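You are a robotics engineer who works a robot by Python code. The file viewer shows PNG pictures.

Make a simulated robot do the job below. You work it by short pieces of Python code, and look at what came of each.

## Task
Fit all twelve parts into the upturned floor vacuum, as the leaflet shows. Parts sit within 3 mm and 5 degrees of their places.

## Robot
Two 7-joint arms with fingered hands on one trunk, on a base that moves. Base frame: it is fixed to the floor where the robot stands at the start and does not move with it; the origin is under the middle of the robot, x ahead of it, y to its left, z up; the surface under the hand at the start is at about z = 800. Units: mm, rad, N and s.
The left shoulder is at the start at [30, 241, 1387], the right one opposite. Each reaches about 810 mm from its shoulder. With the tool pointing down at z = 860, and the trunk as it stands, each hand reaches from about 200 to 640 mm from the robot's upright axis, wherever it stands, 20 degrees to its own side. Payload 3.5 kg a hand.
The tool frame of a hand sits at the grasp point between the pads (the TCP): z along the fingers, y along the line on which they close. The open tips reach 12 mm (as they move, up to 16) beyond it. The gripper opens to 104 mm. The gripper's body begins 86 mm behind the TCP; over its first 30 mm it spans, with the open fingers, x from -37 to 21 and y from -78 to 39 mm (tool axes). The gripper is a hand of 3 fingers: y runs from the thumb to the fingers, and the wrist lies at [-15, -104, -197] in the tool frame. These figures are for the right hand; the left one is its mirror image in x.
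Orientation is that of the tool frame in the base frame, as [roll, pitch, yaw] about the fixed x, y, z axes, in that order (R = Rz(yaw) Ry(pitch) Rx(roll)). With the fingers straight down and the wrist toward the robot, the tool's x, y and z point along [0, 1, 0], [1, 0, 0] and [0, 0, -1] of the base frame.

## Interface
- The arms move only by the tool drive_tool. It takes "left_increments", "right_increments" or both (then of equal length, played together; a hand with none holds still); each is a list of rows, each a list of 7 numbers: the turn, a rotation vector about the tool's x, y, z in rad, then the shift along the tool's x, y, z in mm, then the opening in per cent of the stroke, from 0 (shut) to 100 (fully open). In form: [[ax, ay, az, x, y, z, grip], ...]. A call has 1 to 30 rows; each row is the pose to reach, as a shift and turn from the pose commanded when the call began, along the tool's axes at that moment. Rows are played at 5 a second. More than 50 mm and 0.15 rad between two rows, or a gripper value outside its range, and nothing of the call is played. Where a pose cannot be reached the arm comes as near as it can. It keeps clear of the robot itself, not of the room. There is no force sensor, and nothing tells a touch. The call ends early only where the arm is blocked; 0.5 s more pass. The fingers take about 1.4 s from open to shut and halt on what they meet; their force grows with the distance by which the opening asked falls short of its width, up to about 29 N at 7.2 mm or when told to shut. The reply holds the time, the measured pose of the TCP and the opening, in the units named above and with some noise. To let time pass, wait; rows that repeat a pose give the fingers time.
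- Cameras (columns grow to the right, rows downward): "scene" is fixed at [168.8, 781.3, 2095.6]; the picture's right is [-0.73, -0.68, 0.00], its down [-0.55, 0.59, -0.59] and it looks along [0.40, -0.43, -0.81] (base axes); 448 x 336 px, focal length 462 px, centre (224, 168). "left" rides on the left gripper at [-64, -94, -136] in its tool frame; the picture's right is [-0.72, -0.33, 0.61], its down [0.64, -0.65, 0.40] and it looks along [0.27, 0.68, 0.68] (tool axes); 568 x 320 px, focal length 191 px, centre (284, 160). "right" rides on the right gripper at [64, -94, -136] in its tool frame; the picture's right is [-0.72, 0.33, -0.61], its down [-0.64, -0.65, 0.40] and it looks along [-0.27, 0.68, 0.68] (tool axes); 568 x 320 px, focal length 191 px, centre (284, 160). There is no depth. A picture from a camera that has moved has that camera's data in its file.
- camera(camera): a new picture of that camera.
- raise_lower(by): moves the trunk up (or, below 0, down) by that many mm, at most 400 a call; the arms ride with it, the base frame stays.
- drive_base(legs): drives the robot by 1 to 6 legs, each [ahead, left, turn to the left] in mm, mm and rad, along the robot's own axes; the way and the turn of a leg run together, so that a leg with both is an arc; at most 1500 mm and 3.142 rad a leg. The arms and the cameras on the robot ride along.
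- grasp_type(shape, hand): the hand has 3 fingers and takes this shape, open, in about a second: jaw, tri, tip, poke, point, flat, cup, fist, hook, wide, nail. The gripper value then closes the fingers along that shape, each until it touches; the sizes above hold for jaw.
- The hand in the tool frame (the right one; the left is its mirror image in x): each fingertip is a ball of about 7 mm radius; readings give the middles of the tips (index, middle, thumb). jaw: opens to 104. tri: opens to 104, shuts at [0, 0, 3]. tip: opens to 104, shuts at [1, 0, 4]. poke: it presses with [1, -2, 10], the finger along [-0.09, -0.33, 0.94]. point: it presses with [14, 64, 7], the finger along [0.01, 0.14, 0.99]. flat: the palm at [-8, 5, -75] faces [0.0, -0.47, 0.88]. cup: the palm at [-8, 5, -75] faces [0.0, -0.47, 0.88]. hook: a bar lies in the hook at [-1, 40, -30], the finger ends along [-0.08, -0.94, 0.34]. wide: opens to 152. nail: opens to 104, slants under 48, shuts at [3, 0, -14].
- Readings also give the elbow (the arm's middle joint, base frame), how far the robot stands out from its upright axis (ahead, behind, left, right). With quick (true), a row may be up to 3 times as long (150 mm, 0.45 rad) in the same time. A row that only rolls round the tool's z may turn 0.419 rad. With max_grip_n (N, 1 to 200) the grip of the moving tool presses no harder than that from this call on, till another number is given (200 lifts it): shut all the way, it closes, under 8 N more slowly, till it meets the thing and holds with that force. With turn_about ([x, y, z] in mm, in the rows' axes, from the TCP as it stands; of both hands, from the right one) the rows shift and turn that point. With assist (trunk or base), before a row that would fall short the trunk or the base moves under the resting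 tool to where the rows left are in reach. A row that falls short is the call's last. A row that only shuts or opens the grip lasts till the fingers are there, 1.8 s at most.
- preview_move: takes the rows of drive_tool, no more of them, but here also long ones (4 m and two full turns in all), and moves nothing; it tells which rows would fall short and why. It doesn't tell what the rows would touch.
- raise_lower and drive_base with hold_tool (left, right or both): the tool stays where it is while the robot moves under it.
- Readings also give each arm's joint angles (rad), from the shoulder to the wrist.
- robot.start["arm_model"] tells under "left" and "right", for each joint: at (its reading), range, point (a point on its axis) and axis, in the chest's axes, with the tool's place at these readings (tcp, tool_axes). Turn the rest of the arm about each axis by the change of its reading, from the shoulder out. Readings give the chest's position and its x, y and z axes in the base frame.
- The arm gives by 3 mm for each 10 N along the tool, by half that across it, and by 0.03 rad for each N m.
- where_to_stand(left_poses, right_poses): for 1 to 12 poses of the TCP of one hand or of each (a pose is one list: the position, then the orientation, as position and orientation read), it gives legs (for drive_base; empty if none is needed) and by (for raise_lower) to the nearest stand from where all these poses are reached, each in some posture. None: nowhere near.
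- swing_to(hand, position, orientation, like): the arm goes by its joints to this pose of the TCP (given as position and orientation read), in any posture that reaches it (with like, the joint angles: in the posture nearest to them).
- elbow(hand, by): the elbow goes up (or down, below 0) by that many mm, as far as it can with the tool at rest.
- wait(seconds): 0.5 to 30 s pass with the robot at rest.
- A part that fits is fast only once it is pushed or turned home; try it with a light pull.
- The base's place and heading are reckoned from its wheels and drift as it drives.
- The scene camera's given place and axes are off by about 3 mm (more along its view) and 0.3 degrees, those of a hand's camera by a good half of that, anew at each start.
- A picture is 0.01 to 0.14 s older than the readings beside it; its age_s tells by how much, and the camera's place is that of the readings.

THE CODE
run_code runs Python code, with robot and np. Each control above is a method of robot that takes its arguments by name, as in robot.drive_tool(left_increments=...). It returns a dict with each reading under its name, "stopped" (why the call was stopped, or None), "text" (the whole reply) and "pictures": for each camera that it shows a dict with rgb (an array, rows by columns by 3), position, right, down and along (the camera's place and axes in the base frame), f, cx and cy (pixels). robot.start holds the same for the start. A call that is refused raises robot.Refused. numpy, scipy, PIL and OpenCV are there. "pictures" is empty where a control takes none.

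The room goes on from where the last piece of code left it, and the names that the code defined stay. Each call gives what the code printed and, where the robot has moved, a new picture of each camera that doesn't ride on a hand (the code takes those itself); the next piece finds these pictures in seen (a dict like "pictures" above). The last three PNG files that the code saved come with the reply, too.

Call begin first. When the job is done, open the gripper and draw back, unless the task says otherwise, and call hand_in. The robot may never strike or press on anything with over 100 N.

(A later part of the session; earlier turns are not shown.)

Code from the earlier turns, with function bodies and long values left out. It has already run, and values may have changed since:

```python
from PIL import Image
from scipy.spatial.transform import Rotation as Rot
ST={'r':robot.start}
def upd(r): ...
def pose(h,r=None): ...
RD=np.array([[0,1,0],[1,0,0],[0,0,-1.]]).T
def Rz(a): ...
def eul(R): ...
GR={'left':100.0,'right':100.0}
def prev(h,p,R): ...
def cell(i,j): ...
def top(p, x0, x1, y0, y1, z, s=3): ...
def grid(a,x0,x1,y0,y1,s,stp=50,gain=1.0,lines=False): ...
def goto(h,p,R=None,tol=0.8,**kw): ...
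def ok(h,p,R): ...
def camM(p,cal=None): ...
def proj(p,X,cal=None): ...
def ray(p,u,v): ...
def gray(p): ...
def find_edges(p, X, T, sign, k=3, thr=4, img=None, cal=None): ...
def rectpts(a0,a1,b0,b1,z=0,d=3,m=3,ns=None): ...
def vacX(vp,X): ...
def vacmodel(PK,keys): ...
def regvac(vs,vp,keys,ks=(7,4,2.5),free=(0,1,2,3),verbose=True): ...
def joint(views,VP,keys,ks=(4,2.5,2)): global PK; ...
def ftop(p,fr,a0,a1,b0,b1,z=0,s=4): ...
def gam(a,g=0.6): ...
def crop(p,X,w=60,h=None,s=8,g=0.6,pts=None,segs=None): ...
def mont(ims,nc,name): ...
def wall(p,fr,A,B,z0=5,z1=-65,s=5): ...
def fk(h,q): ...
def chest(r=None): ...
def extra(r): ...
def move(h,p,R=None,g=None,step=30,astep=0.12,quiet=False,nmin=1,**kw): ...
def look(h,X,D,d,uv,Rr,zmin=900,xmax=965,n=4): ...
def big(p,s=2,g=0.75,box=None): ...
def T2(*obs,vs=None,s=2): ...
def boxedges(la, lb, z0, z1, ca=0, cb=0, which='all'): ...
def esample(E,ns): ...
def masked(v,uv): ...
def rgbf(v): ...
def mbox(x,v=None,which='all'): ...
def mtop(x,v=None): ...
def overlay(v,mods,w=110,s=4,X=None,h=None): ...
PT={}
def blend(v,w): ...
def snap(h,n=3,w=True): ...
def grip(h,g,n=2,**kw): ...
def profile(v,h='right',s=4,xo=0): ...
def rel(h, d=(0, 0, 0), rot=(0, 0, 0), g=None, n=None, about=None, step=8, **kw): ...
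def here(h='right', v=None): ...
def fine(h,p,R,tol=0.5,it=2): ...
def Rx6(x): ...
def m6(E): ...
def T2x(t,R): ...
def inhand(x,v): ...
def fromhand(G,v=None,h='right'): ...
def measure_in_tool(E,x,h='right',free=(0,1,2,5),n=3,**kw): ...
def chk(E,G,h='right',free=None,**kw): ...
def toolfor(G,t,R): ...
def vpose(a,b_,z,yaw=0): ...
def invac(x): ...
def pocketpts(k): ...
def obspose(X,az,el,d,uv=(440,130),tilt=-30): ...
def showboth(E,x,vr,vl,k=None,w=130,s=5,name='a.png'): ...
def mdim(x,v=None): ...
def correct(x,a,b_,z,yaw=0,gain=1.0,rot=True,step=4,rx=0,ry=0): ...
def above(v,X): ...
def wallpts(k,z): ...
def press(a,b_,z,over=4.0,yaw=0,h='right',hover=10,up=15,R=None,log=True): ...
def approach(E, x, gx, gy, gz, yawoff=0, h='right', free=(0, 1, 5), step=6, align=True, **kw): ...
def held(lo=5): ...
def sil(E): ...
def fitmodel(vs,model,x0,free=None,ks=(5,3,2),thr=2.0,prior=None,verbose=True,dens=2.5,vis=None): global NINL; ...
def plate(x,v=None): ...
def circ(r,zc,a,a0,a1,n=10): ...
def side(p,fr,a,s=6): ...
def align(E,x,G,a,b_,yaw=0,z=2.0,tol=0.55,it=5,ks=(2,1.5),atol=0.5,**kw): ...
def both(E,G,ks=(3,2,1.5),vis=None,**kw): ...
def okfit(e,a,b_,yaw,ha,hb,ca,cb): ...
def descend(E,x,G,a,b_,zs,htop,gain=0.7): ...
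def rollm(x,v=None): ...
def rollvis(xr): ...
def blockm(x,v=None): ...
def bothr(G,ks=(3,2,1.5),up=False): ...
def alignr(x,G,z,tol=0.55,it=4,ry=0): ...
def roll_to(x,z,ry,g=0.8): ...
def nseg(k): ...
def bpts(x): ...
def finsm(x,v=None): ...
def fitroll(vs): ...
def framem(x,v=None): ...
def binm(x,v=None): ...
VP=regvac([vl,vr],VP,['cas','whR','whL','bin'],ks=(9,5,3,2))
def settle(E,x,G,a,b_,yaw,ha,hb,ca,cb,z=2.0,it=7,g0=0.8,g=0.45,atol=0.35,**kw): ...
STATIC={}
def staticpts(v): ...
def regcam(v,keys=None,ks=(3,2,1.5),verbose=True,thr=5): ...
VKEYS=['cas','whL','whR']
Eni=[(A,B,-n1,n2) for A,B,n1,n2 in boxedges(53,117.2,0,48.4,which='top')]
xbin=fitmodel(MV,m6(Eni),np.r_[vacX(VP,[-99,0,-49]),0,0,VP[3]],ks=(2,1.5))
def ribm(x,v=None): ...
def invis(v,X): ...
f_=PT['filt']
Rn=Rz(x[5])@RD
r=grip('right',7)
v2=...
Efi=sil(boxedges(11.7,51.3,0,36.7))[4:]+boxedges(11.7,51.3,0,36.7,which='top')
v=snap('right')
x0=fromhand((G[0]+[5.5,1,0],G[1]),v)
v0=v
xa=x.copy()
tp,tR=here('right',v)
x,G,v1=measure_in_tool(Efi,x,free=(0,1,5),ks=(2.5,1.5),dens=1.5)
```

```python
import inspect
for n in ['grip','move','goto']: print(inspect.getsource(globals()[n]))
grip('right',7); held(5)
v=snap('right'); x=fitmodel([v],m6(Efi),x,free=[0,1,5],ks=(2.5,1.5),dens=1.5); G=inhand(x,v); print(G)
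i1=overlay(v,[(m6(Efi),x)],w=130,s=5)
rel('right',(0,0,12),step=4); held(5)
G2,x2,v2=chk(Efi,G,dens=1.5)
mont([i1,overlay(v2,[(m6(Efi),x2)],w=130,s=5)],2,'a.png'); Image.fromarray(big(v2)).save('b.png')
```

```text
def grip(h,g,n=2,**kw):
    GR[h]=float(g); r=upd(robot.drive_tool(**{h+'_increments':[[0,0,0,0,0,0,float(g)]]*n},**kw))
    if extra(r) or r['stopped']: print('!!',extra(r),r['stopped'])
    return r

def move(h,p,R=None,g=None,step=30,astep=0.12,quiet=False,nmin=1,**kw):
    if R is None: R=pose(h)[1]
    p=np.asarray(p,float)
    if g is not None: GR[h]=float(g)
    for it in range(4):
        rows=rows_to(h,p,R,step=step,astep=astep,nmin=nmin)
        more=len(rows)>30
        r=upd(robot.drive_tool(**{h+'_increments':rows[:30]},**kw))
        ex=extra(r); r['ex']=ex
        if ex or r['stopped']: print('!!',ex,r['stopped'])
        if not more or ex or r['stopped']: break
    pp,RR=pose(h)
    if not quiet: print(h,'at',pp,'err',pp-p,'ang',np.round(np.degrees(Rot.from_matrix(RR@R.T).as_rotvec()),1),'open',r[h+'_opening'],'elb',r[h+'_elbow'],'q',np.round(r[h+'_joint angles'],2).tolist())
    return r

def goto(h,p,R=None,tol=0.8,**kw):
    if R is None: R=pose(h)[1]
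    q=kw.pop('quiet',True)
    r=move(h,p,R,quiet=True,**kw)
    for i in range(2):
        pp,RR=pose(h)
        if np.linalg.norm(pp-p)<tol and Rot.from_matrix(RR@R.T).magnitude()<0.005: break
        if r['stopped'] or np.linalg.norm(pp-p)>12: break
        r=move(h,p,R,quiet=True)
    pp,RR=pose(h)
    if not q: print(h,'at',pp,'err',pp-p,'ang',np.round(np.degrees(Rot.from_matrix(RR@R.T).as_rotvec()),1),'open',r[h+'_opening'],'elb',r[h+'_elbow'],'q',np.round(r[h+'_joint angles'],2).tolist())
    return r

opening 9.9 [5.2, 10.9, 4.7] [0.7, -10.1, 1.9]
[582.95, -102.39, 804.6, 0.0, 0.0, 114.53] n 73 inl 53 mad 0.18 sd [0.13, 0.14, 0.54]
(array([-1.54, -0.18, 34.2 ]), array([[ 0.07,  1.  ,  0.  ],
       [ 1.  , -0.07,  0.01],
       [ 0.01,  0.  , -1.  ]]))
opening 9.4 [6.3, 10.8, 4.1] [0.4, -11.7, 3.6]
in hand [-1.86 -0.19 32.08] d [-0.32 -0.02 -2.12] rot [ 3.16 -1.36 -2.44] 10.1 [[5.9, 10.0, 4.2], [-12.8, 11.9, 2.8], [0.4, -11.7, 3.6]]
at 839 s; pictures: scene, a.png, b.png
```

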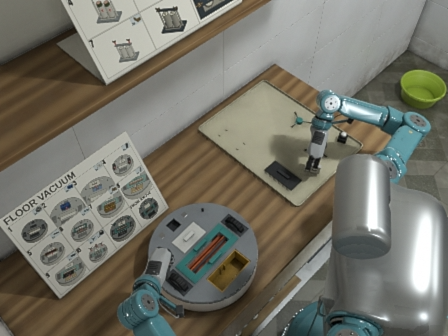

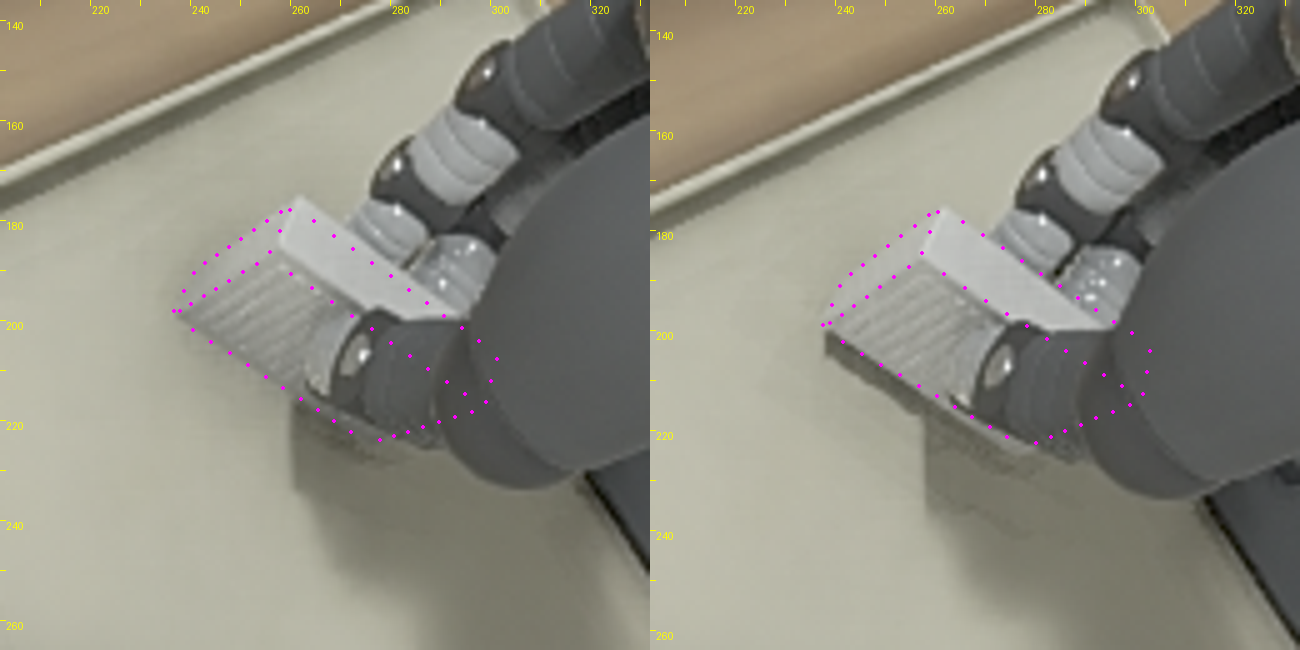

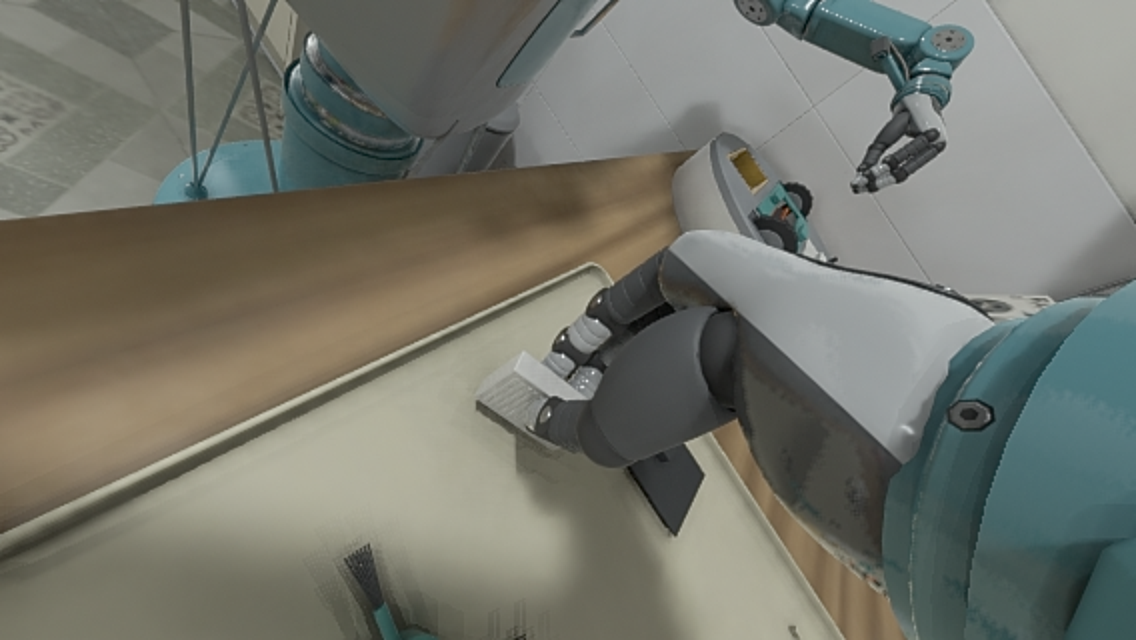

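```python
p,R=pose('right'); move('right',[p[0],p[1],950],R,step=15); held(5)
G,x,v=chk(Efi,G2,dens=1.5); i1=overlay(v,[(m6(Efi),x)],w=130,s=5)
VP2=regvac([snap('left')],VP,VKEYS); print(VP)
t,Rt=vpose(-99.2,0.77,35,90); pt,Rr=toolfor(G,t,Rt); print(pt,np.degrees(eul(Rr)))
print(ok('right',[pt[0],pt[1],950],Rr))
mont([i1],1,'a.png')
```

```text
right at [ 582.2 -102.6  948.4] err [ 1.2 -0.5 -1.6] ang [0. 0. 0.] open 10.0 elb [434.5, -329.7, 1002.1] q [2.51, 1.96, -1.72, 2.17, 2.27, -1.8, -0.98]
opening 10.0 [5.3, 11.3, 2.9] [0.3, -11.6, 2.9]
in hand [-1.79 -0.62 32.94] d [ 0.07 -0.42  0.85] rot [-1.01  0.47  4.41] 10.0 [[6.8, 11.2, 3.7], [-11.3, 12.1, 2.6], [0.7, -11.6, 1.6]]
vac [625.01, 377.16, 873.13, 2.14] n 129 mad 0.13
[624.64 376.83 872.75   2.11]
[524.17 373.1  940.7 ] [ 177.44   -0.84 -179.98]
True
at 842 s; pictures: scene, a.png
```

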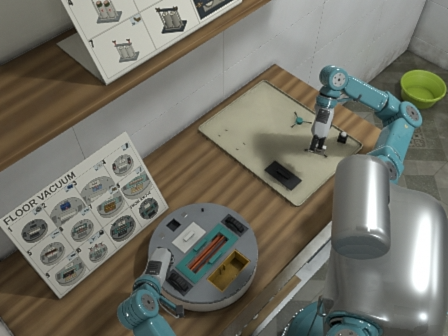

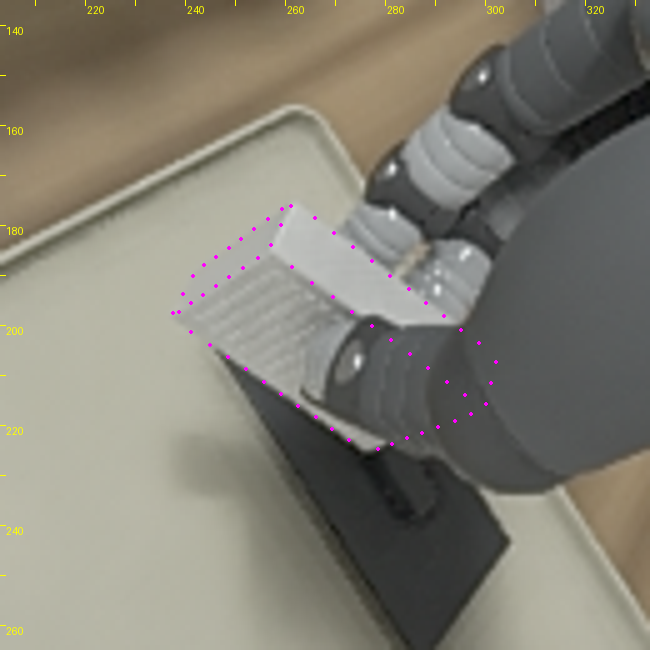

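```python
Rr=Rz(VP[3]+88)@RD
move('right',[524,373,952],Rr,step=25); held(5)
move('right',[524,373,925],Rr,step=10); held(5)
x,G,vr,vl=both(Efi,G,dens=1.5)
showboth(Efi,x,vr,vl,w=130,s=5)
```

```text
right at [522.  374.2 953.2] err [-2.   1.2  1.2] ang [-0.   0.2 -0.2] open 9.7 elb [622.7, 11.7, 1211.8] q [2.4, 0.31, -1.84, 1.98, 1.68, -0.74, 0.61]
opening 9.7 [6.3, 11.1, 3.5] [-0.9, -11.8, 3.0]
right at [525.1 373.9 925.4] err [1.1 0.9 0.4] ang [ 0.  -0.3  0.3] open 9.7 elb [629.7, 16.5, 1197.7] q [2.36, 0.31, -1.88, 2.01, 1.57, -0.7, 0.67]
opening 9.7 [7.6, 11.2, 3.9] [-0.9, -11.8, 3.0]
in vac [-98.65  -0.53  20.07  -2.67   0.24  91.89] inl 129 reg 230 335 in hand [-2.4   0.35 32.69] open 9.7
at 848 s; pictures: scene, a.png
```

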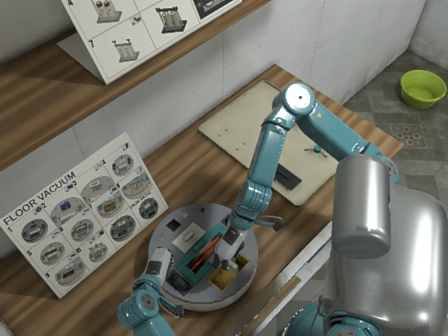

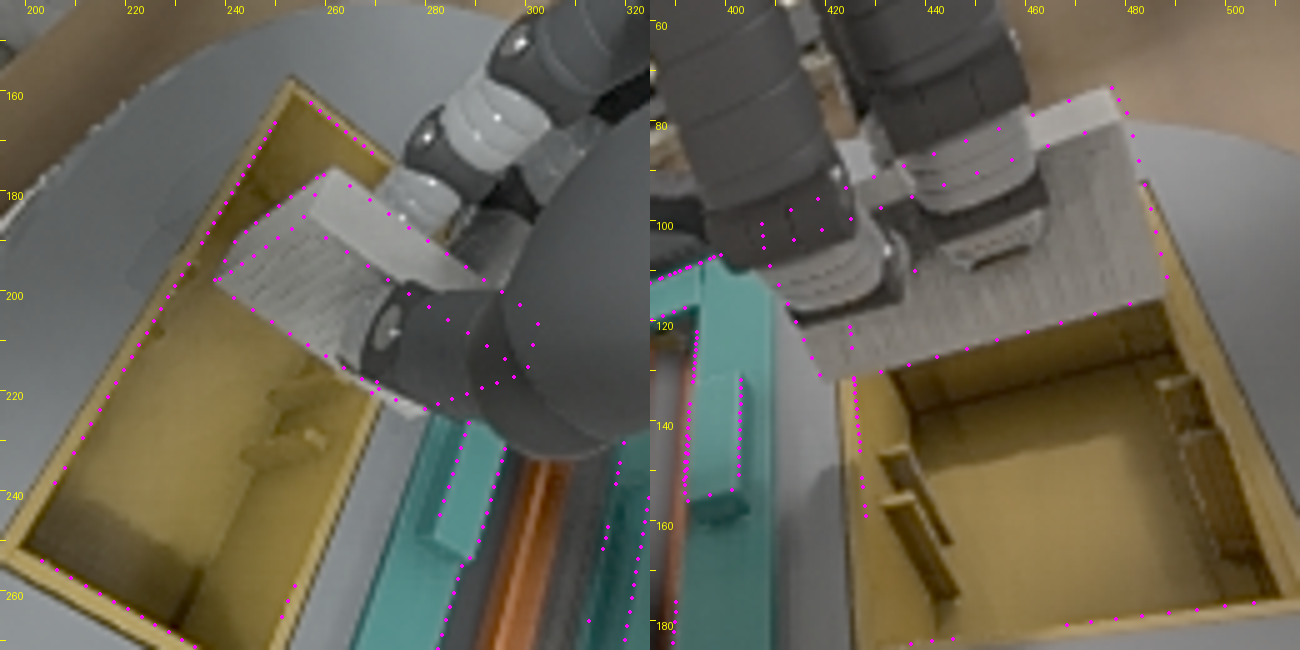

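```python
x,G,vr,vl,okk=settle(Efi,x,G,-99.2,0.77,90.15,5.85,25.65,0.8,1.0,z=4,it=4,dens=1.5)
print(okk)
showboth(Efi,x,vr,vl,w=100,s=7)
mont([crop(vr,x[:3]+[0,0,15],100,s=7),crop(vl,x[:3]+[0,0,10],100,s=7)],2,'b.png')
```

```text
in vac [-97.41  -0.38   4.3   -1.22  -0.38  90.  ] inl 128 reg 230 330 in hand [-2.52  0.17 32.69] open 9.7
in vac [-99.17   0.46   4.24  -0.54  -0.34  90.16] inl 135 reg 218 320 in hand [-2.69  0.19 32.77] open 9.7
True
at 851 s; pictures: scene, a.png, b.png
```

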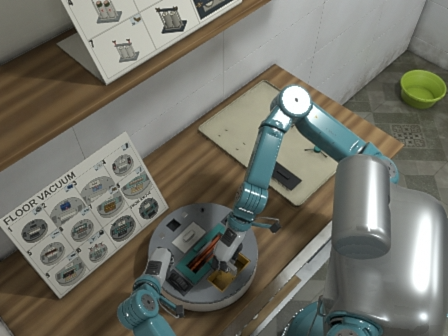

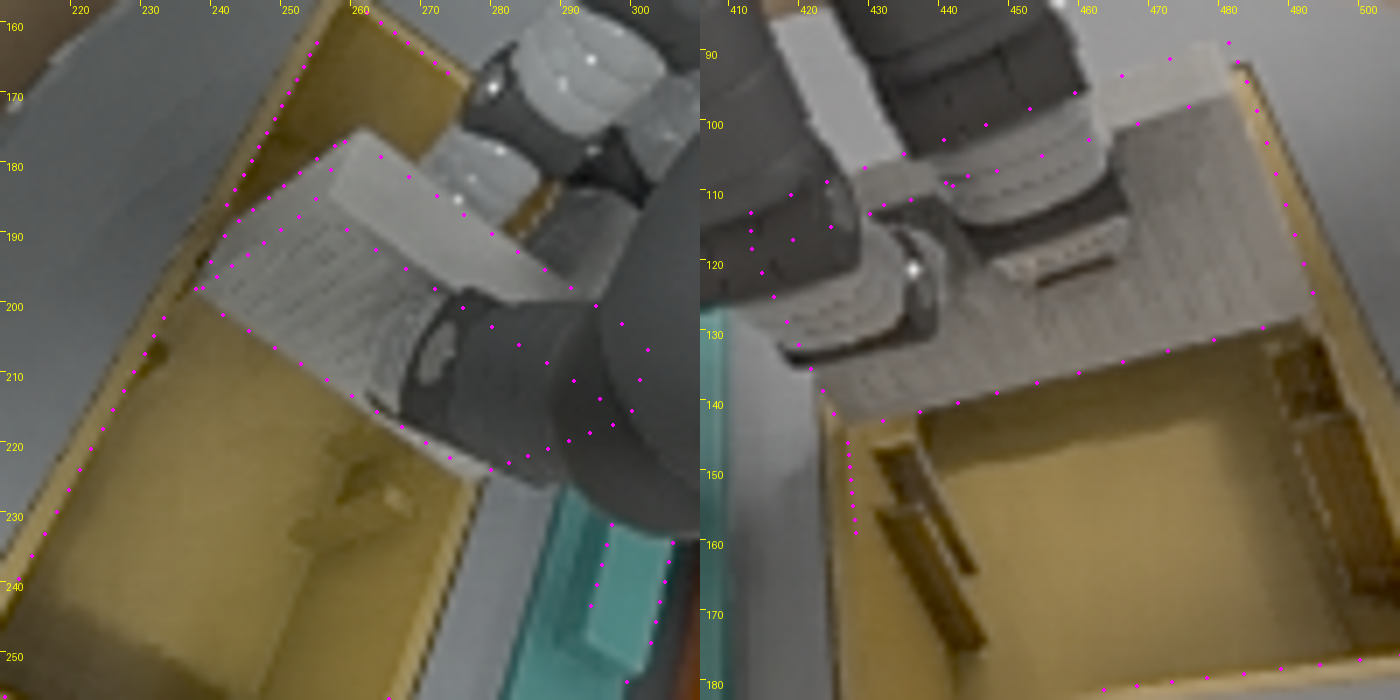

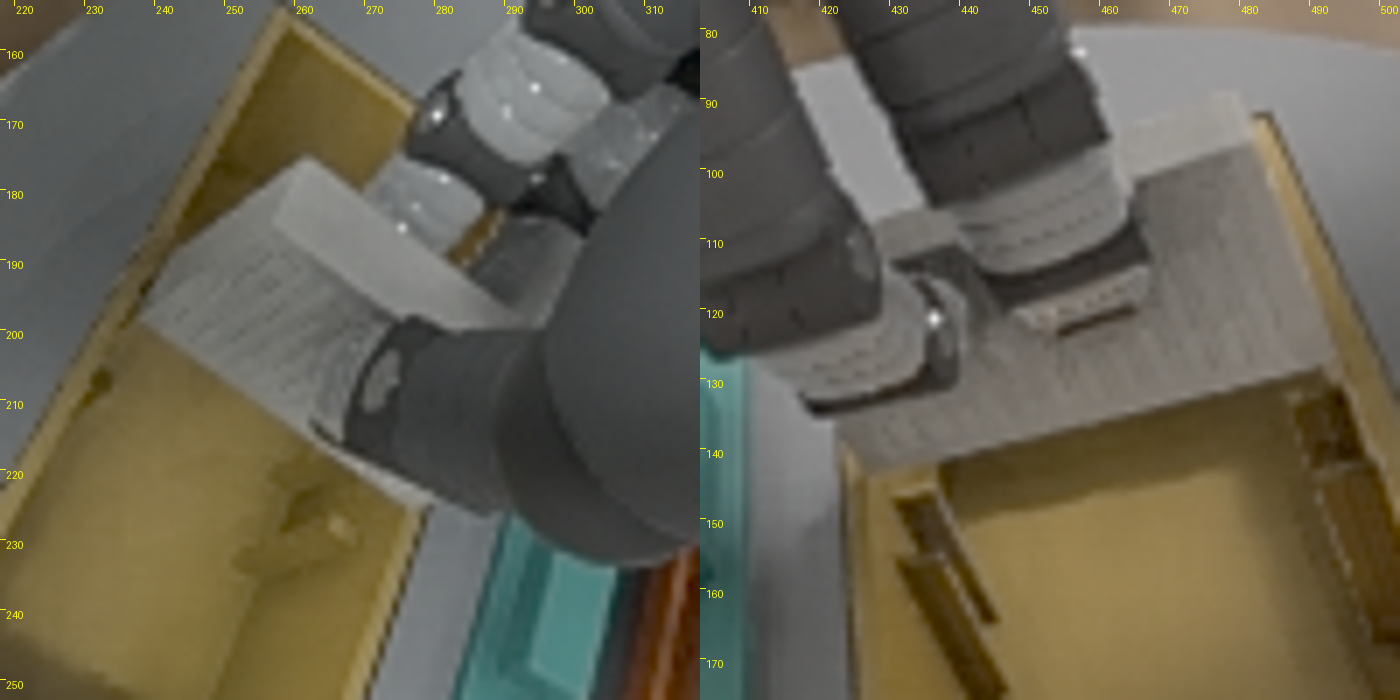

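```python
def dstep(E,x,G,a,b_,z,gain=0.6,**kw):
    e=invac(x); rel('right',Rz(VP[3])@[(a-e[0])*gain,(b_-e[1])*gain,z-e[2]],step=3)
    return both(E,G,ks=(2,1.5),**kw)
x,G,vr,vl=dstep(Efi,x,G,-99.2,0.77,-4,dens=1.5,vis=invis)
if invac(x)[2]<-2: x,G,vr,vl=dstep(Efi,x,G,-99.2,0.77,-11.5,dens=1.5,vis=invis)
showboth(Efi,x,vr,vl,w=100,s=7)
mont([crop(vr,x[:3]+[0,0,15],100,s=7),crop(vl,x[:3]+[0,0,10],100,s=7)],2,'b.png')
```

```text
in vac [-99.52  -0.05  -3.91   1.35   0.31  88.41] inl 132 reg 223 330 in hand [-1.96 -0.41 32.73] open 9.7
in vac [-99.8   -0.78 -11.3   -0.6    0.2   88.18] inl 137 reg 223 320 in hand [-2.77 -0.7  32.04] open 9.7
at 854 s; pictures: scene, a.png, b.png
```

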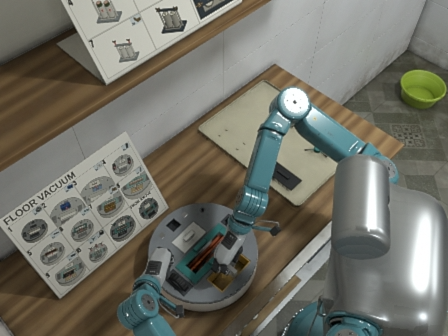

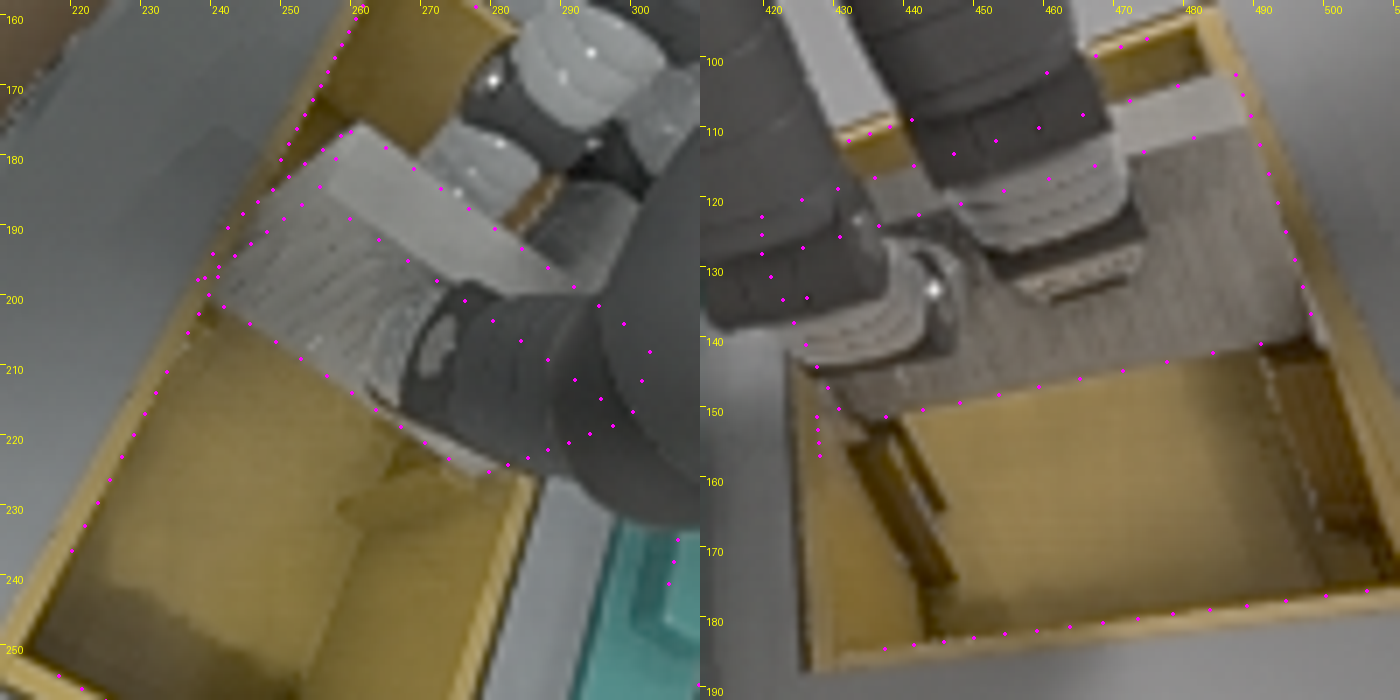

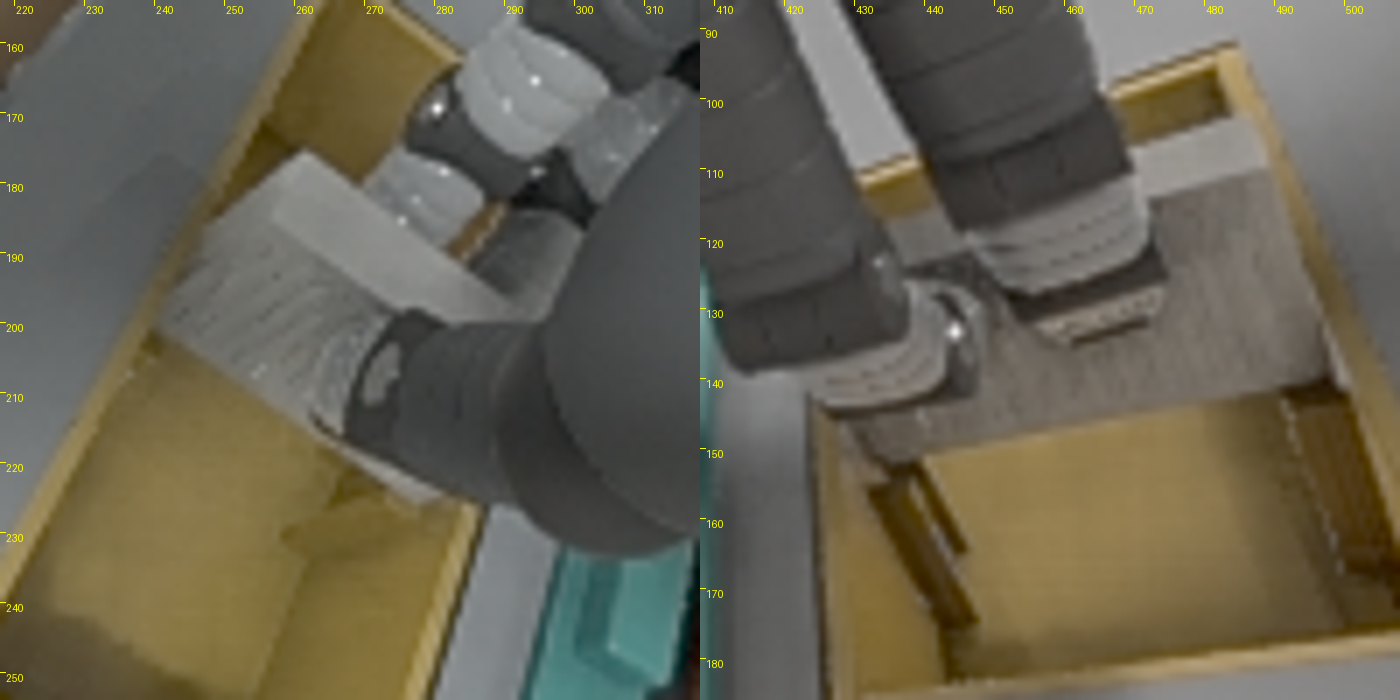

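```python
def handvac(v):
    tp,tR=here(v['hand'],v); R=Rz(VP[3]); return np.r_[R.T@(tp-VP[:3]),np.degrees(Rot.from_matrix(R.T@tR@RD.T).as_euler('xyz'))]
print(invac(xbin), handvac(vr))
for i in range(3):
    x,G,vr,vl=both(Efi,G,ks=(2,1.5),dens=1.5,vis=invis); print(handvac(vr))
segs=[]
Rb=Rx6(xbin)
def binX(a,b_,z): return vacX(VP,[-99.2+a,0.77+b_,z])
for sa in (1,-1):
    for sb in (1,-1):
        P=[binX(sa*26.5,sb*7,-14.3),binX(sa*20.1,sb*7,-14.3),binX(sa*20.1,sb*9.4,-14.3),binX(sa*26.5,sb*9.4,-14.3)]
        segs+=[(P[i],P[(i+1)%4]) for i in range(3)]+[(P[2],P[2]-[0,0,32])]
R=Rx6(x); c=[x[:3]+R@[sx*5.85,sy*25.65,0] for sx,sy in ((1,1),(1,-1),(-1,-1),(-1,1))]
mont([crop(vr,x[:3],70,s=10,segs=segs,pts=c),crop(vl,x[:3]-[0,0,5],90,70,s=10,segs=segs,pts=c)],2,'a.png')
```

```text
[-99.19   0.77 -49.01   0.2   -0.09   0.15] [-100.98   -0.01   20.83    2.76    0.01   86.97]
in vac [-99.7   -0.72 -11.25  -0.73   0.15  88.47] inl 127 reg 224 326 in hand [-2.82 -0.65 32.01] open 9.7
[-100.94    0.     20.86    2.77    0.     86.96]
in vac [-99.71  -0.72 -11.25  -0.7    0.16  88.4 ] inl 124 reg 224 322 in hand [-2.82 -0.66 32.01] open 9.7
[-100.94    0.     20.86    2.76    0.     86.96]
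in vac [-99.66  -0.71 -11.21  -0.87   0.19  88.55] inl 126 reg 227 325 in hand [-2.92 -0.64 32.  ] open 9.7
[-101.      0.01   20.9     2.77    0.01   86.96]
at 855 s; pictures: scene, a.png
```

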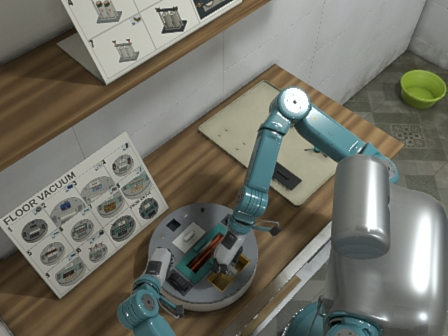

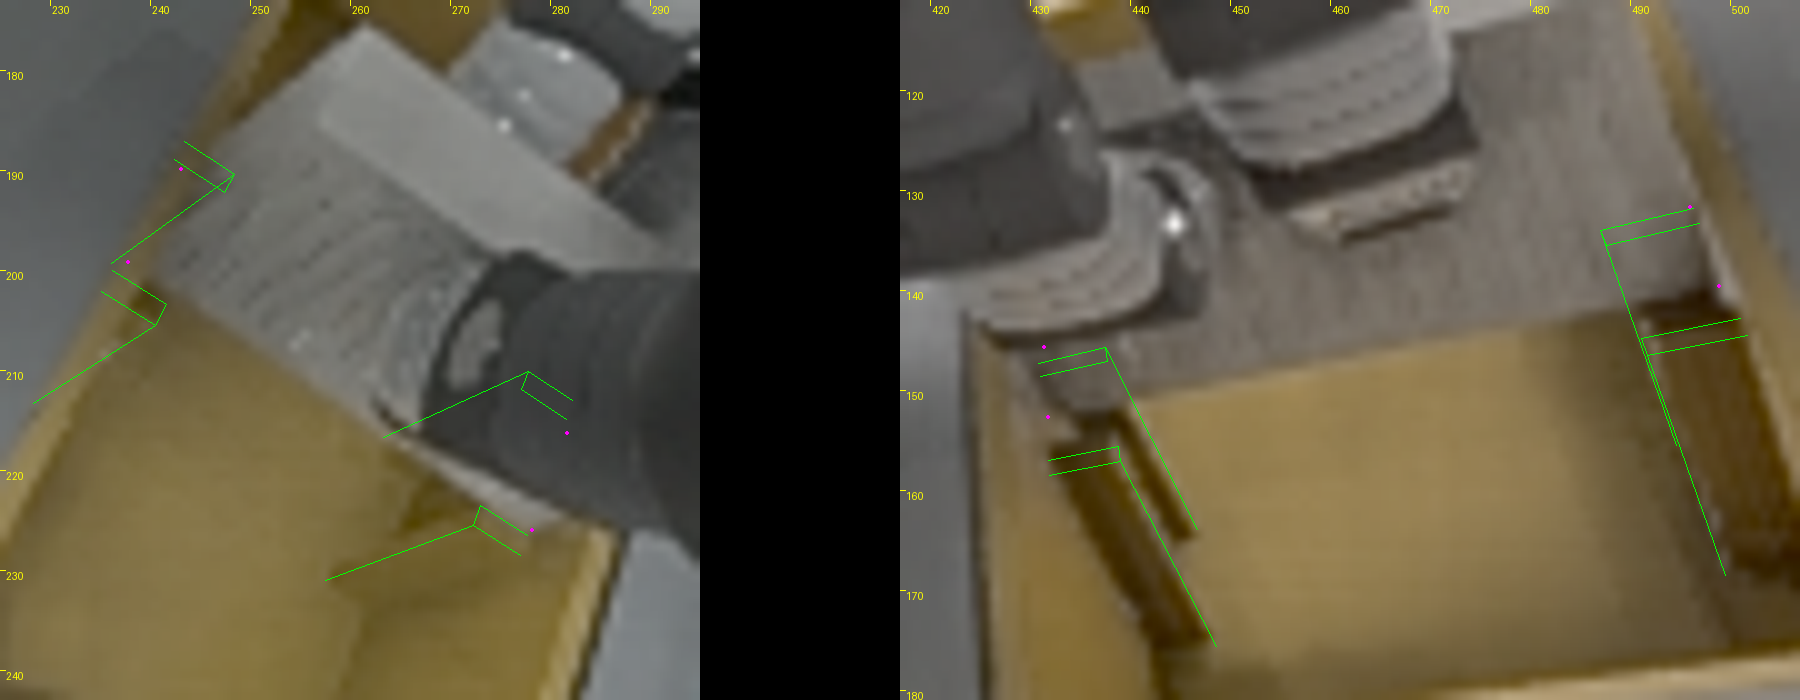

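```python
rel('right',Rz(VP[3])@[0.4,1.2,1.0],(0,0,1.5),about=x[:3],step=3)
x,G,vr,vl=both(Efi,G,ks=(2,1.5),dens=1.5,vis=invis); print(handvac(vr))
R=Rx6(x); c=[x[:3]+R@[sx*5.85,sy*25.65,0] for sx,sy in ((1,1),(1,-1),(-1,-1),(-1,1))]
mont([crop(vr,x[:3],70,s=10,segs=segs,pts=c),crop(vl,x[:3]-[0,0,5],90,70,s=10,segs=segs,pts=c)],2,'a.png')
```

```text
in vac [-99.49   0.18 -10.43   0.65   0.17  89.55] inl 124 reg 213 333 in hand [-2.03 -0.72 32.13] open 9.7
[-99.95   0.94  21.76   2.75   0.04  88.45]
at 856 s; pictures: scene, a.png
```

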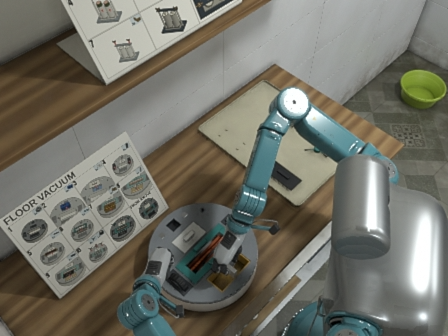

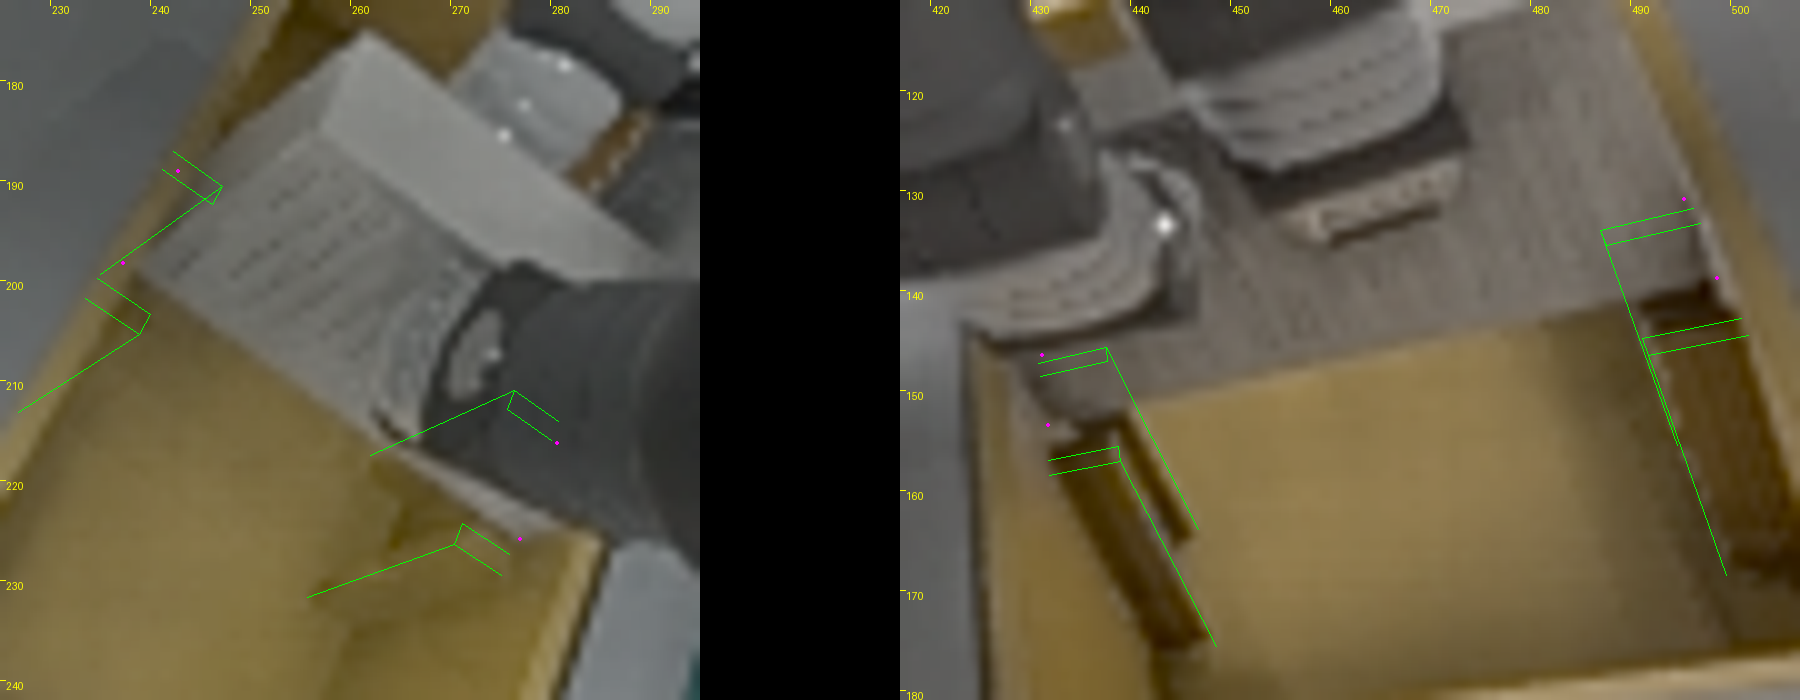

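```python
rel('right',Rz(VP[3])@[0.2,0.2,-7.0],step=2.5)
x,G,vr,vl=both(Efi,G,ks=(2.5,1.5),dens=1.5,vis=invis); print(handvac(vr))
R=Rx6(x); c=[x[:3]+R@[sx*5.85,sy*25.65,0] for sx,sy in ((1,1),(1,-1),(-1,-1),(-1,1))]
mont([crop(vr,x[:3],70,s=10,pts=c),crop(vl,x[:3]-[0,0,-5],100,70,s=10,pts=c)],2,'a.png')
```

```text
in vac [-99.22   1.06 -17.61  -0.48  -0.    90.63] inl 114 reg 222 326 in hand [-2.64 -0.67 31.95] open 9.7
[-100.32    1.79   14.44    2.73    0.05   88.49]
at 858 s; pictures: scene, a.png
```

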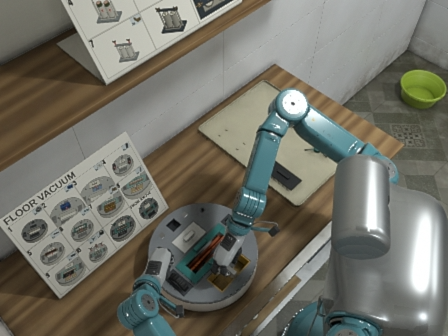

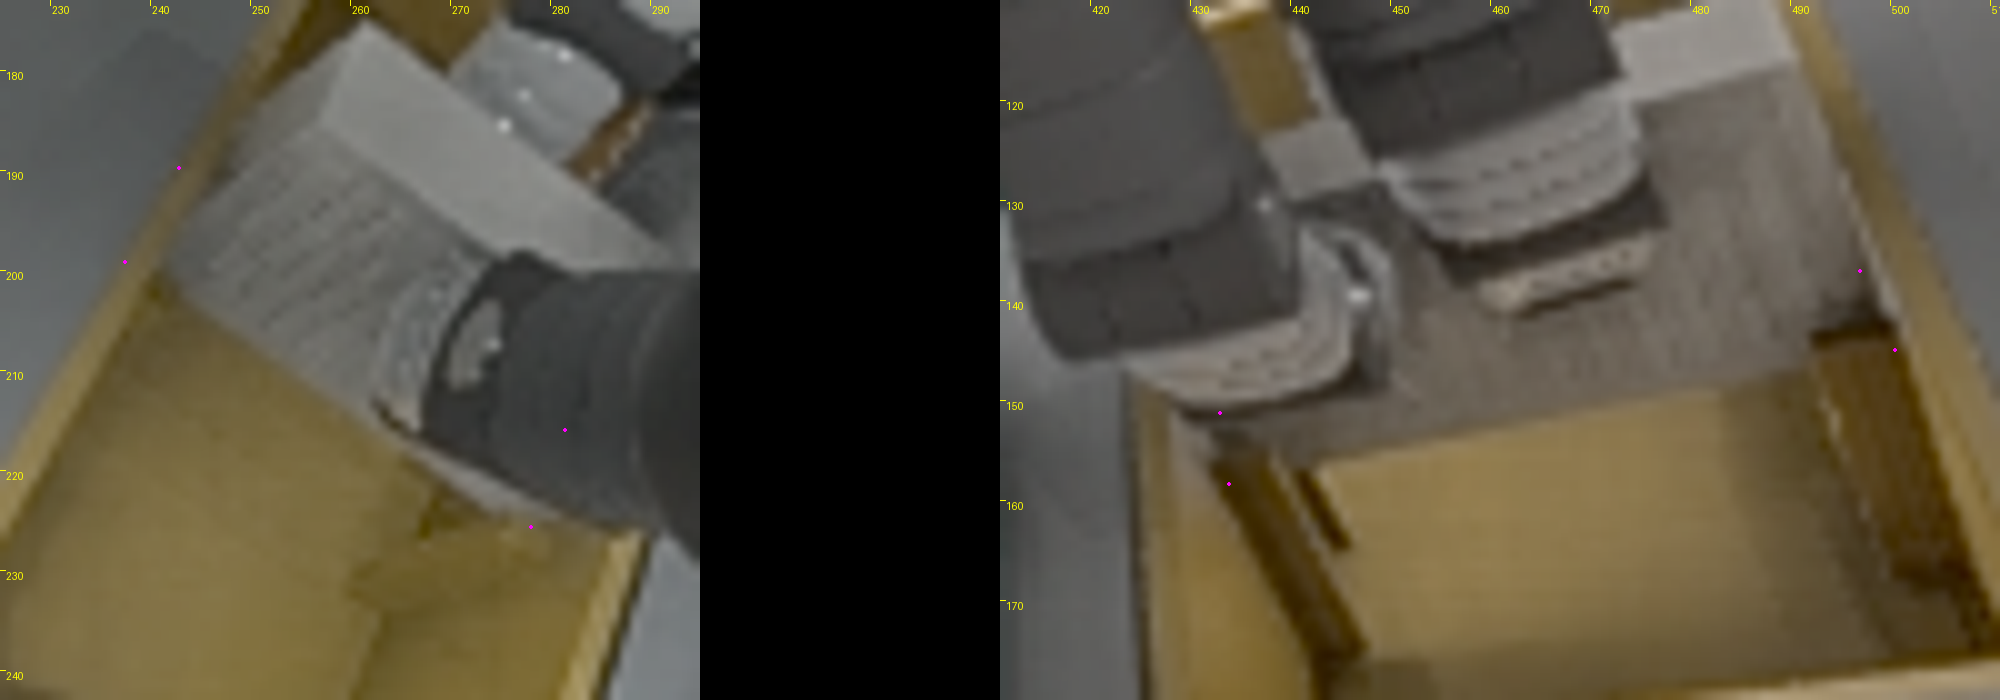

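```python
rel('right',Rz(VP[3])@[-0.1,-0.3,-15.0],step=3)
x,G,vr,vl=both(Efi,G,ks=(2.5,1.5),dens=1.5,vis=invis); print(handvac(vr))
i1=[crop(vr,x[:3]+[0,0,25],100,s=6),crop(vl,x[:3]+[0,0,25],100,s=6)]
if invac(x)[2]<-30:
    rel('right',Rz(VP[3])@[0,0,-10.0],step=2.5)
    x,G,vr,vl=both(Efi,G,ks=(2.5,1.5),dens=1.5,vis=invis); print(handvac(vr))
    i1+=[crop(vr,x[:3]+[0,0,25],100,s=6),crop(vl,x[:3]+[0,0,25],100,s=6)]
mont(i1,2,'a.png'); print(ST['r']['right_fingertips'])
```

```text
in vac [-97.65   0.62 -32.45  -1.69   2.53  93.9 ] inl 102 reg 217 327 in hand [-4.06  0.17 31.22] open 9.3
[-100.16    0.54   -1.07    2.84    0.03   88.48]
in vac [-99.32   0.84 -42.15   1.18   2.57  94.5 ] inl 92 reg 183 328 in hand [-2.45  0.56 32.23] open 9.0
[-100.19    0.3    -9.84    2.85   -0.     88.47]
[[5.4, 11.0, 4.1], [-11.3, 11.2, 3.3], [0.6, -12.0, 2.4]]
at 862 s; pictures: scene, a.png
```

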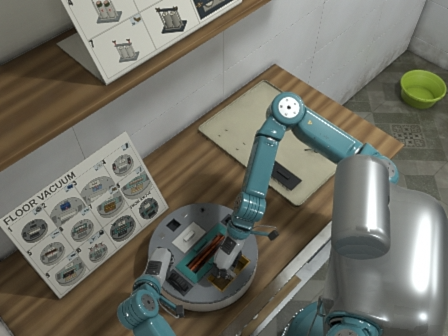

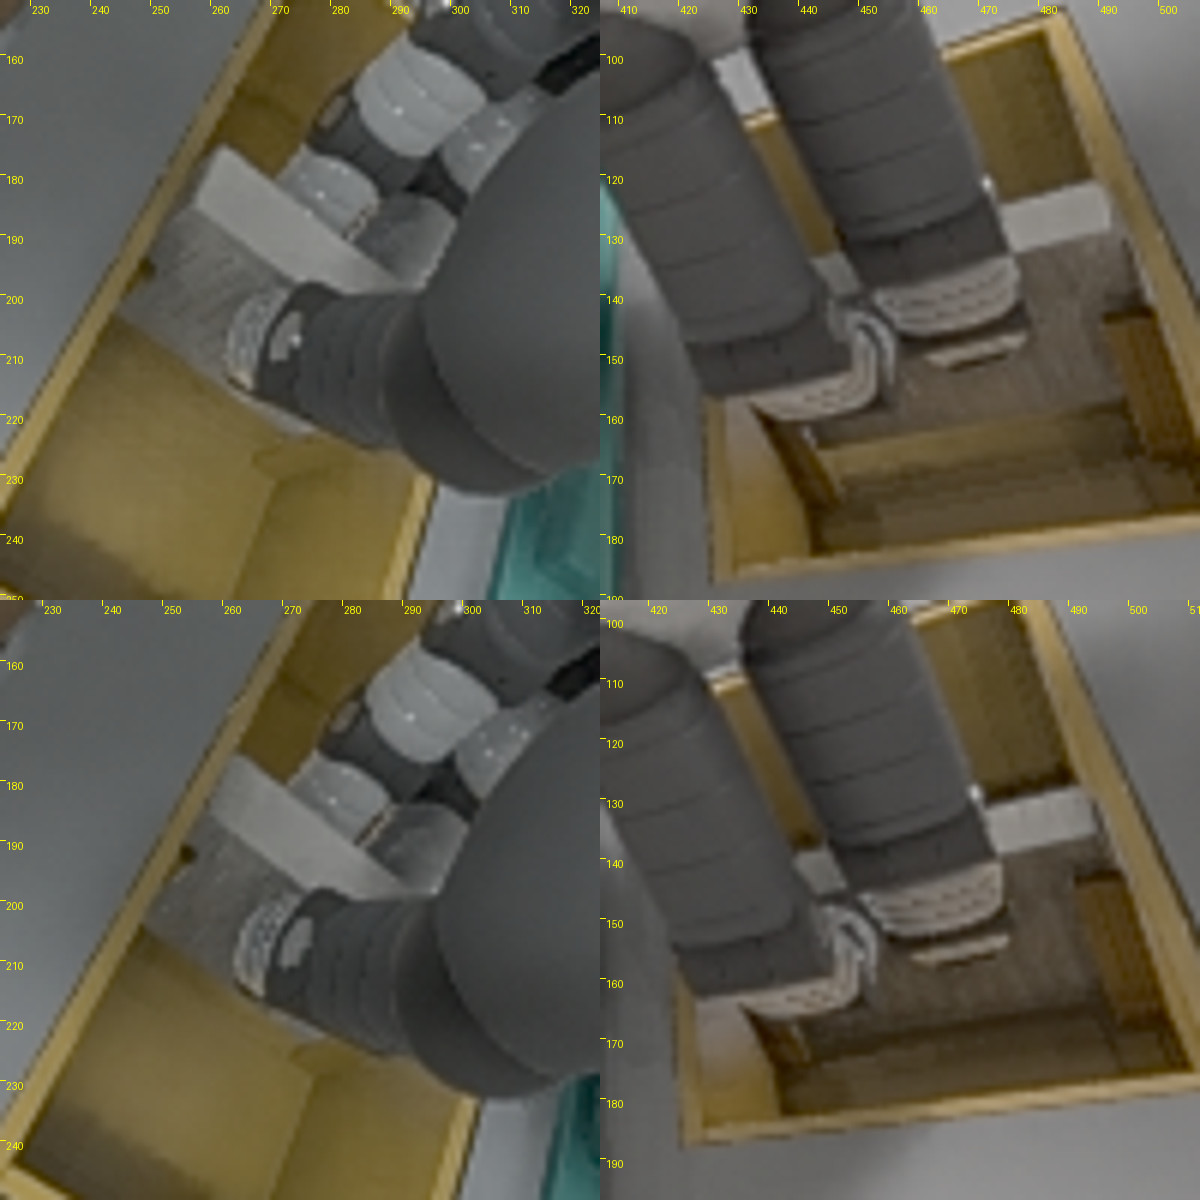

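```python
rel('right',(0,0,-4.0),step=2)
vr=regcam(snap('right'),verbose=False); print(handvac(vr))
grip('right',20,n=4)
rel('right',(0,0,55),step=6)
vr=regcam(snap('right'),verbose=False); vl=regcam(snap('left',w=False),verbose=False)
t,R=vpose(-99.2,0.77,-46.5,90.15); x=T2x(t,R)
x=fitmodel([vr,vl],m6(Efi),x,free=[0,1,2],ks=(2.5,1.5),dens=1.5,vis=invis); print(invac(x))
showboth(Efi,x,vr,vl,w=100,s=7)
```

```text
[-100.78    0.95  -13.52    2.79   -0.07   88.53]
[525.43, 373.7, 827.79, 0.0, 0.0, 92.26] n 237 inl 210 mad 0.15 sd [0.07, 0.07, 0.09]
[-99.26   0.52 -44.96   0.     0.    90.15]
at 868 s; pictures: scene, a.png
```

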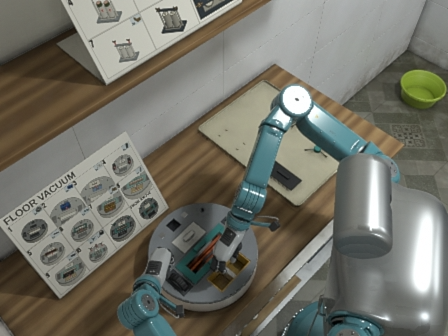

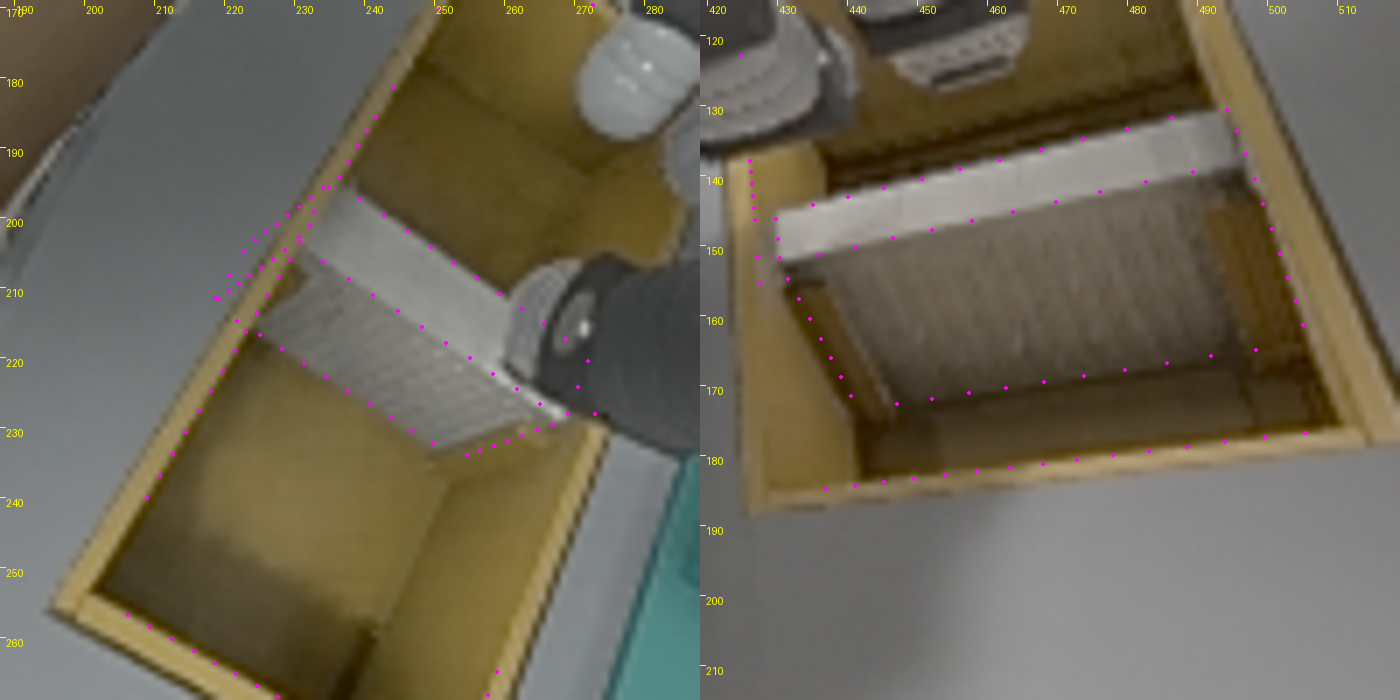

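```python
p,R=pose('right'); move('right',p+[0,0,30],Rz(VP[3]+90)@RD,quiet=True)
r=upd(robot.grasp_type(shape='poke',hand='right')); print(r['right_fingertips'],r['right_opening']); GR['right']=r['right_opening']/104*100 if False else GR['right']
print(r['text'])
```

```text
[[1.9, 4.3, 4.4], [-9.1, -4.6, -43.4], [11.8, -0.2, -37.5]] 0.2
t: 870.1
left_position: [628.4, 498.8, 951.5]
left_orientation: [2.74, 0.06, 0.65]
left_opening: 0.1
left_shape: jaw
left_fingertips: [[-6.6, 3.0, 4.6], [7.9, -0.1, 3.2], [0.7, 1.2, 1.1]]
left_joint angles: [1.475, 0.728, -0.892, 1.473, 1.986, -1.203, -0.747]
left_elbow: [282.9, 658.9, 994.8]
right_position: [525.3, 376.0, 942.9]
right_orientation: [-3.139, -0.002, -3.104]
right_opening: 0.2
right_shape: poke
right_fingertips: [[1.9, 4.3, 4.4], [-9.1, -4.6, -43.4], [11.8, -0.2, -37.5]]
right_joint angles: [2.354, 0.319, -1.847, 1.967, 1.667, -0.721, 0.553]
right_elbow: [629.9, 11.4, 1203.9]
trunk travel left (down, up): [-158.0, 596.0]
robot x, y, heading: [156.4, 126.6, 0.455]
stands out: [636.0, 240.0, 501.0, 369.0]
chest position: [240.2, 166.1, 1068.5]
chest axes: [[0.8672, 0.4227, -0.2633], [-0.4382, 0.8989, 0.0], [0.2367, 0.1154, 0.9647]]
at 870 s; pictures: scene
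```

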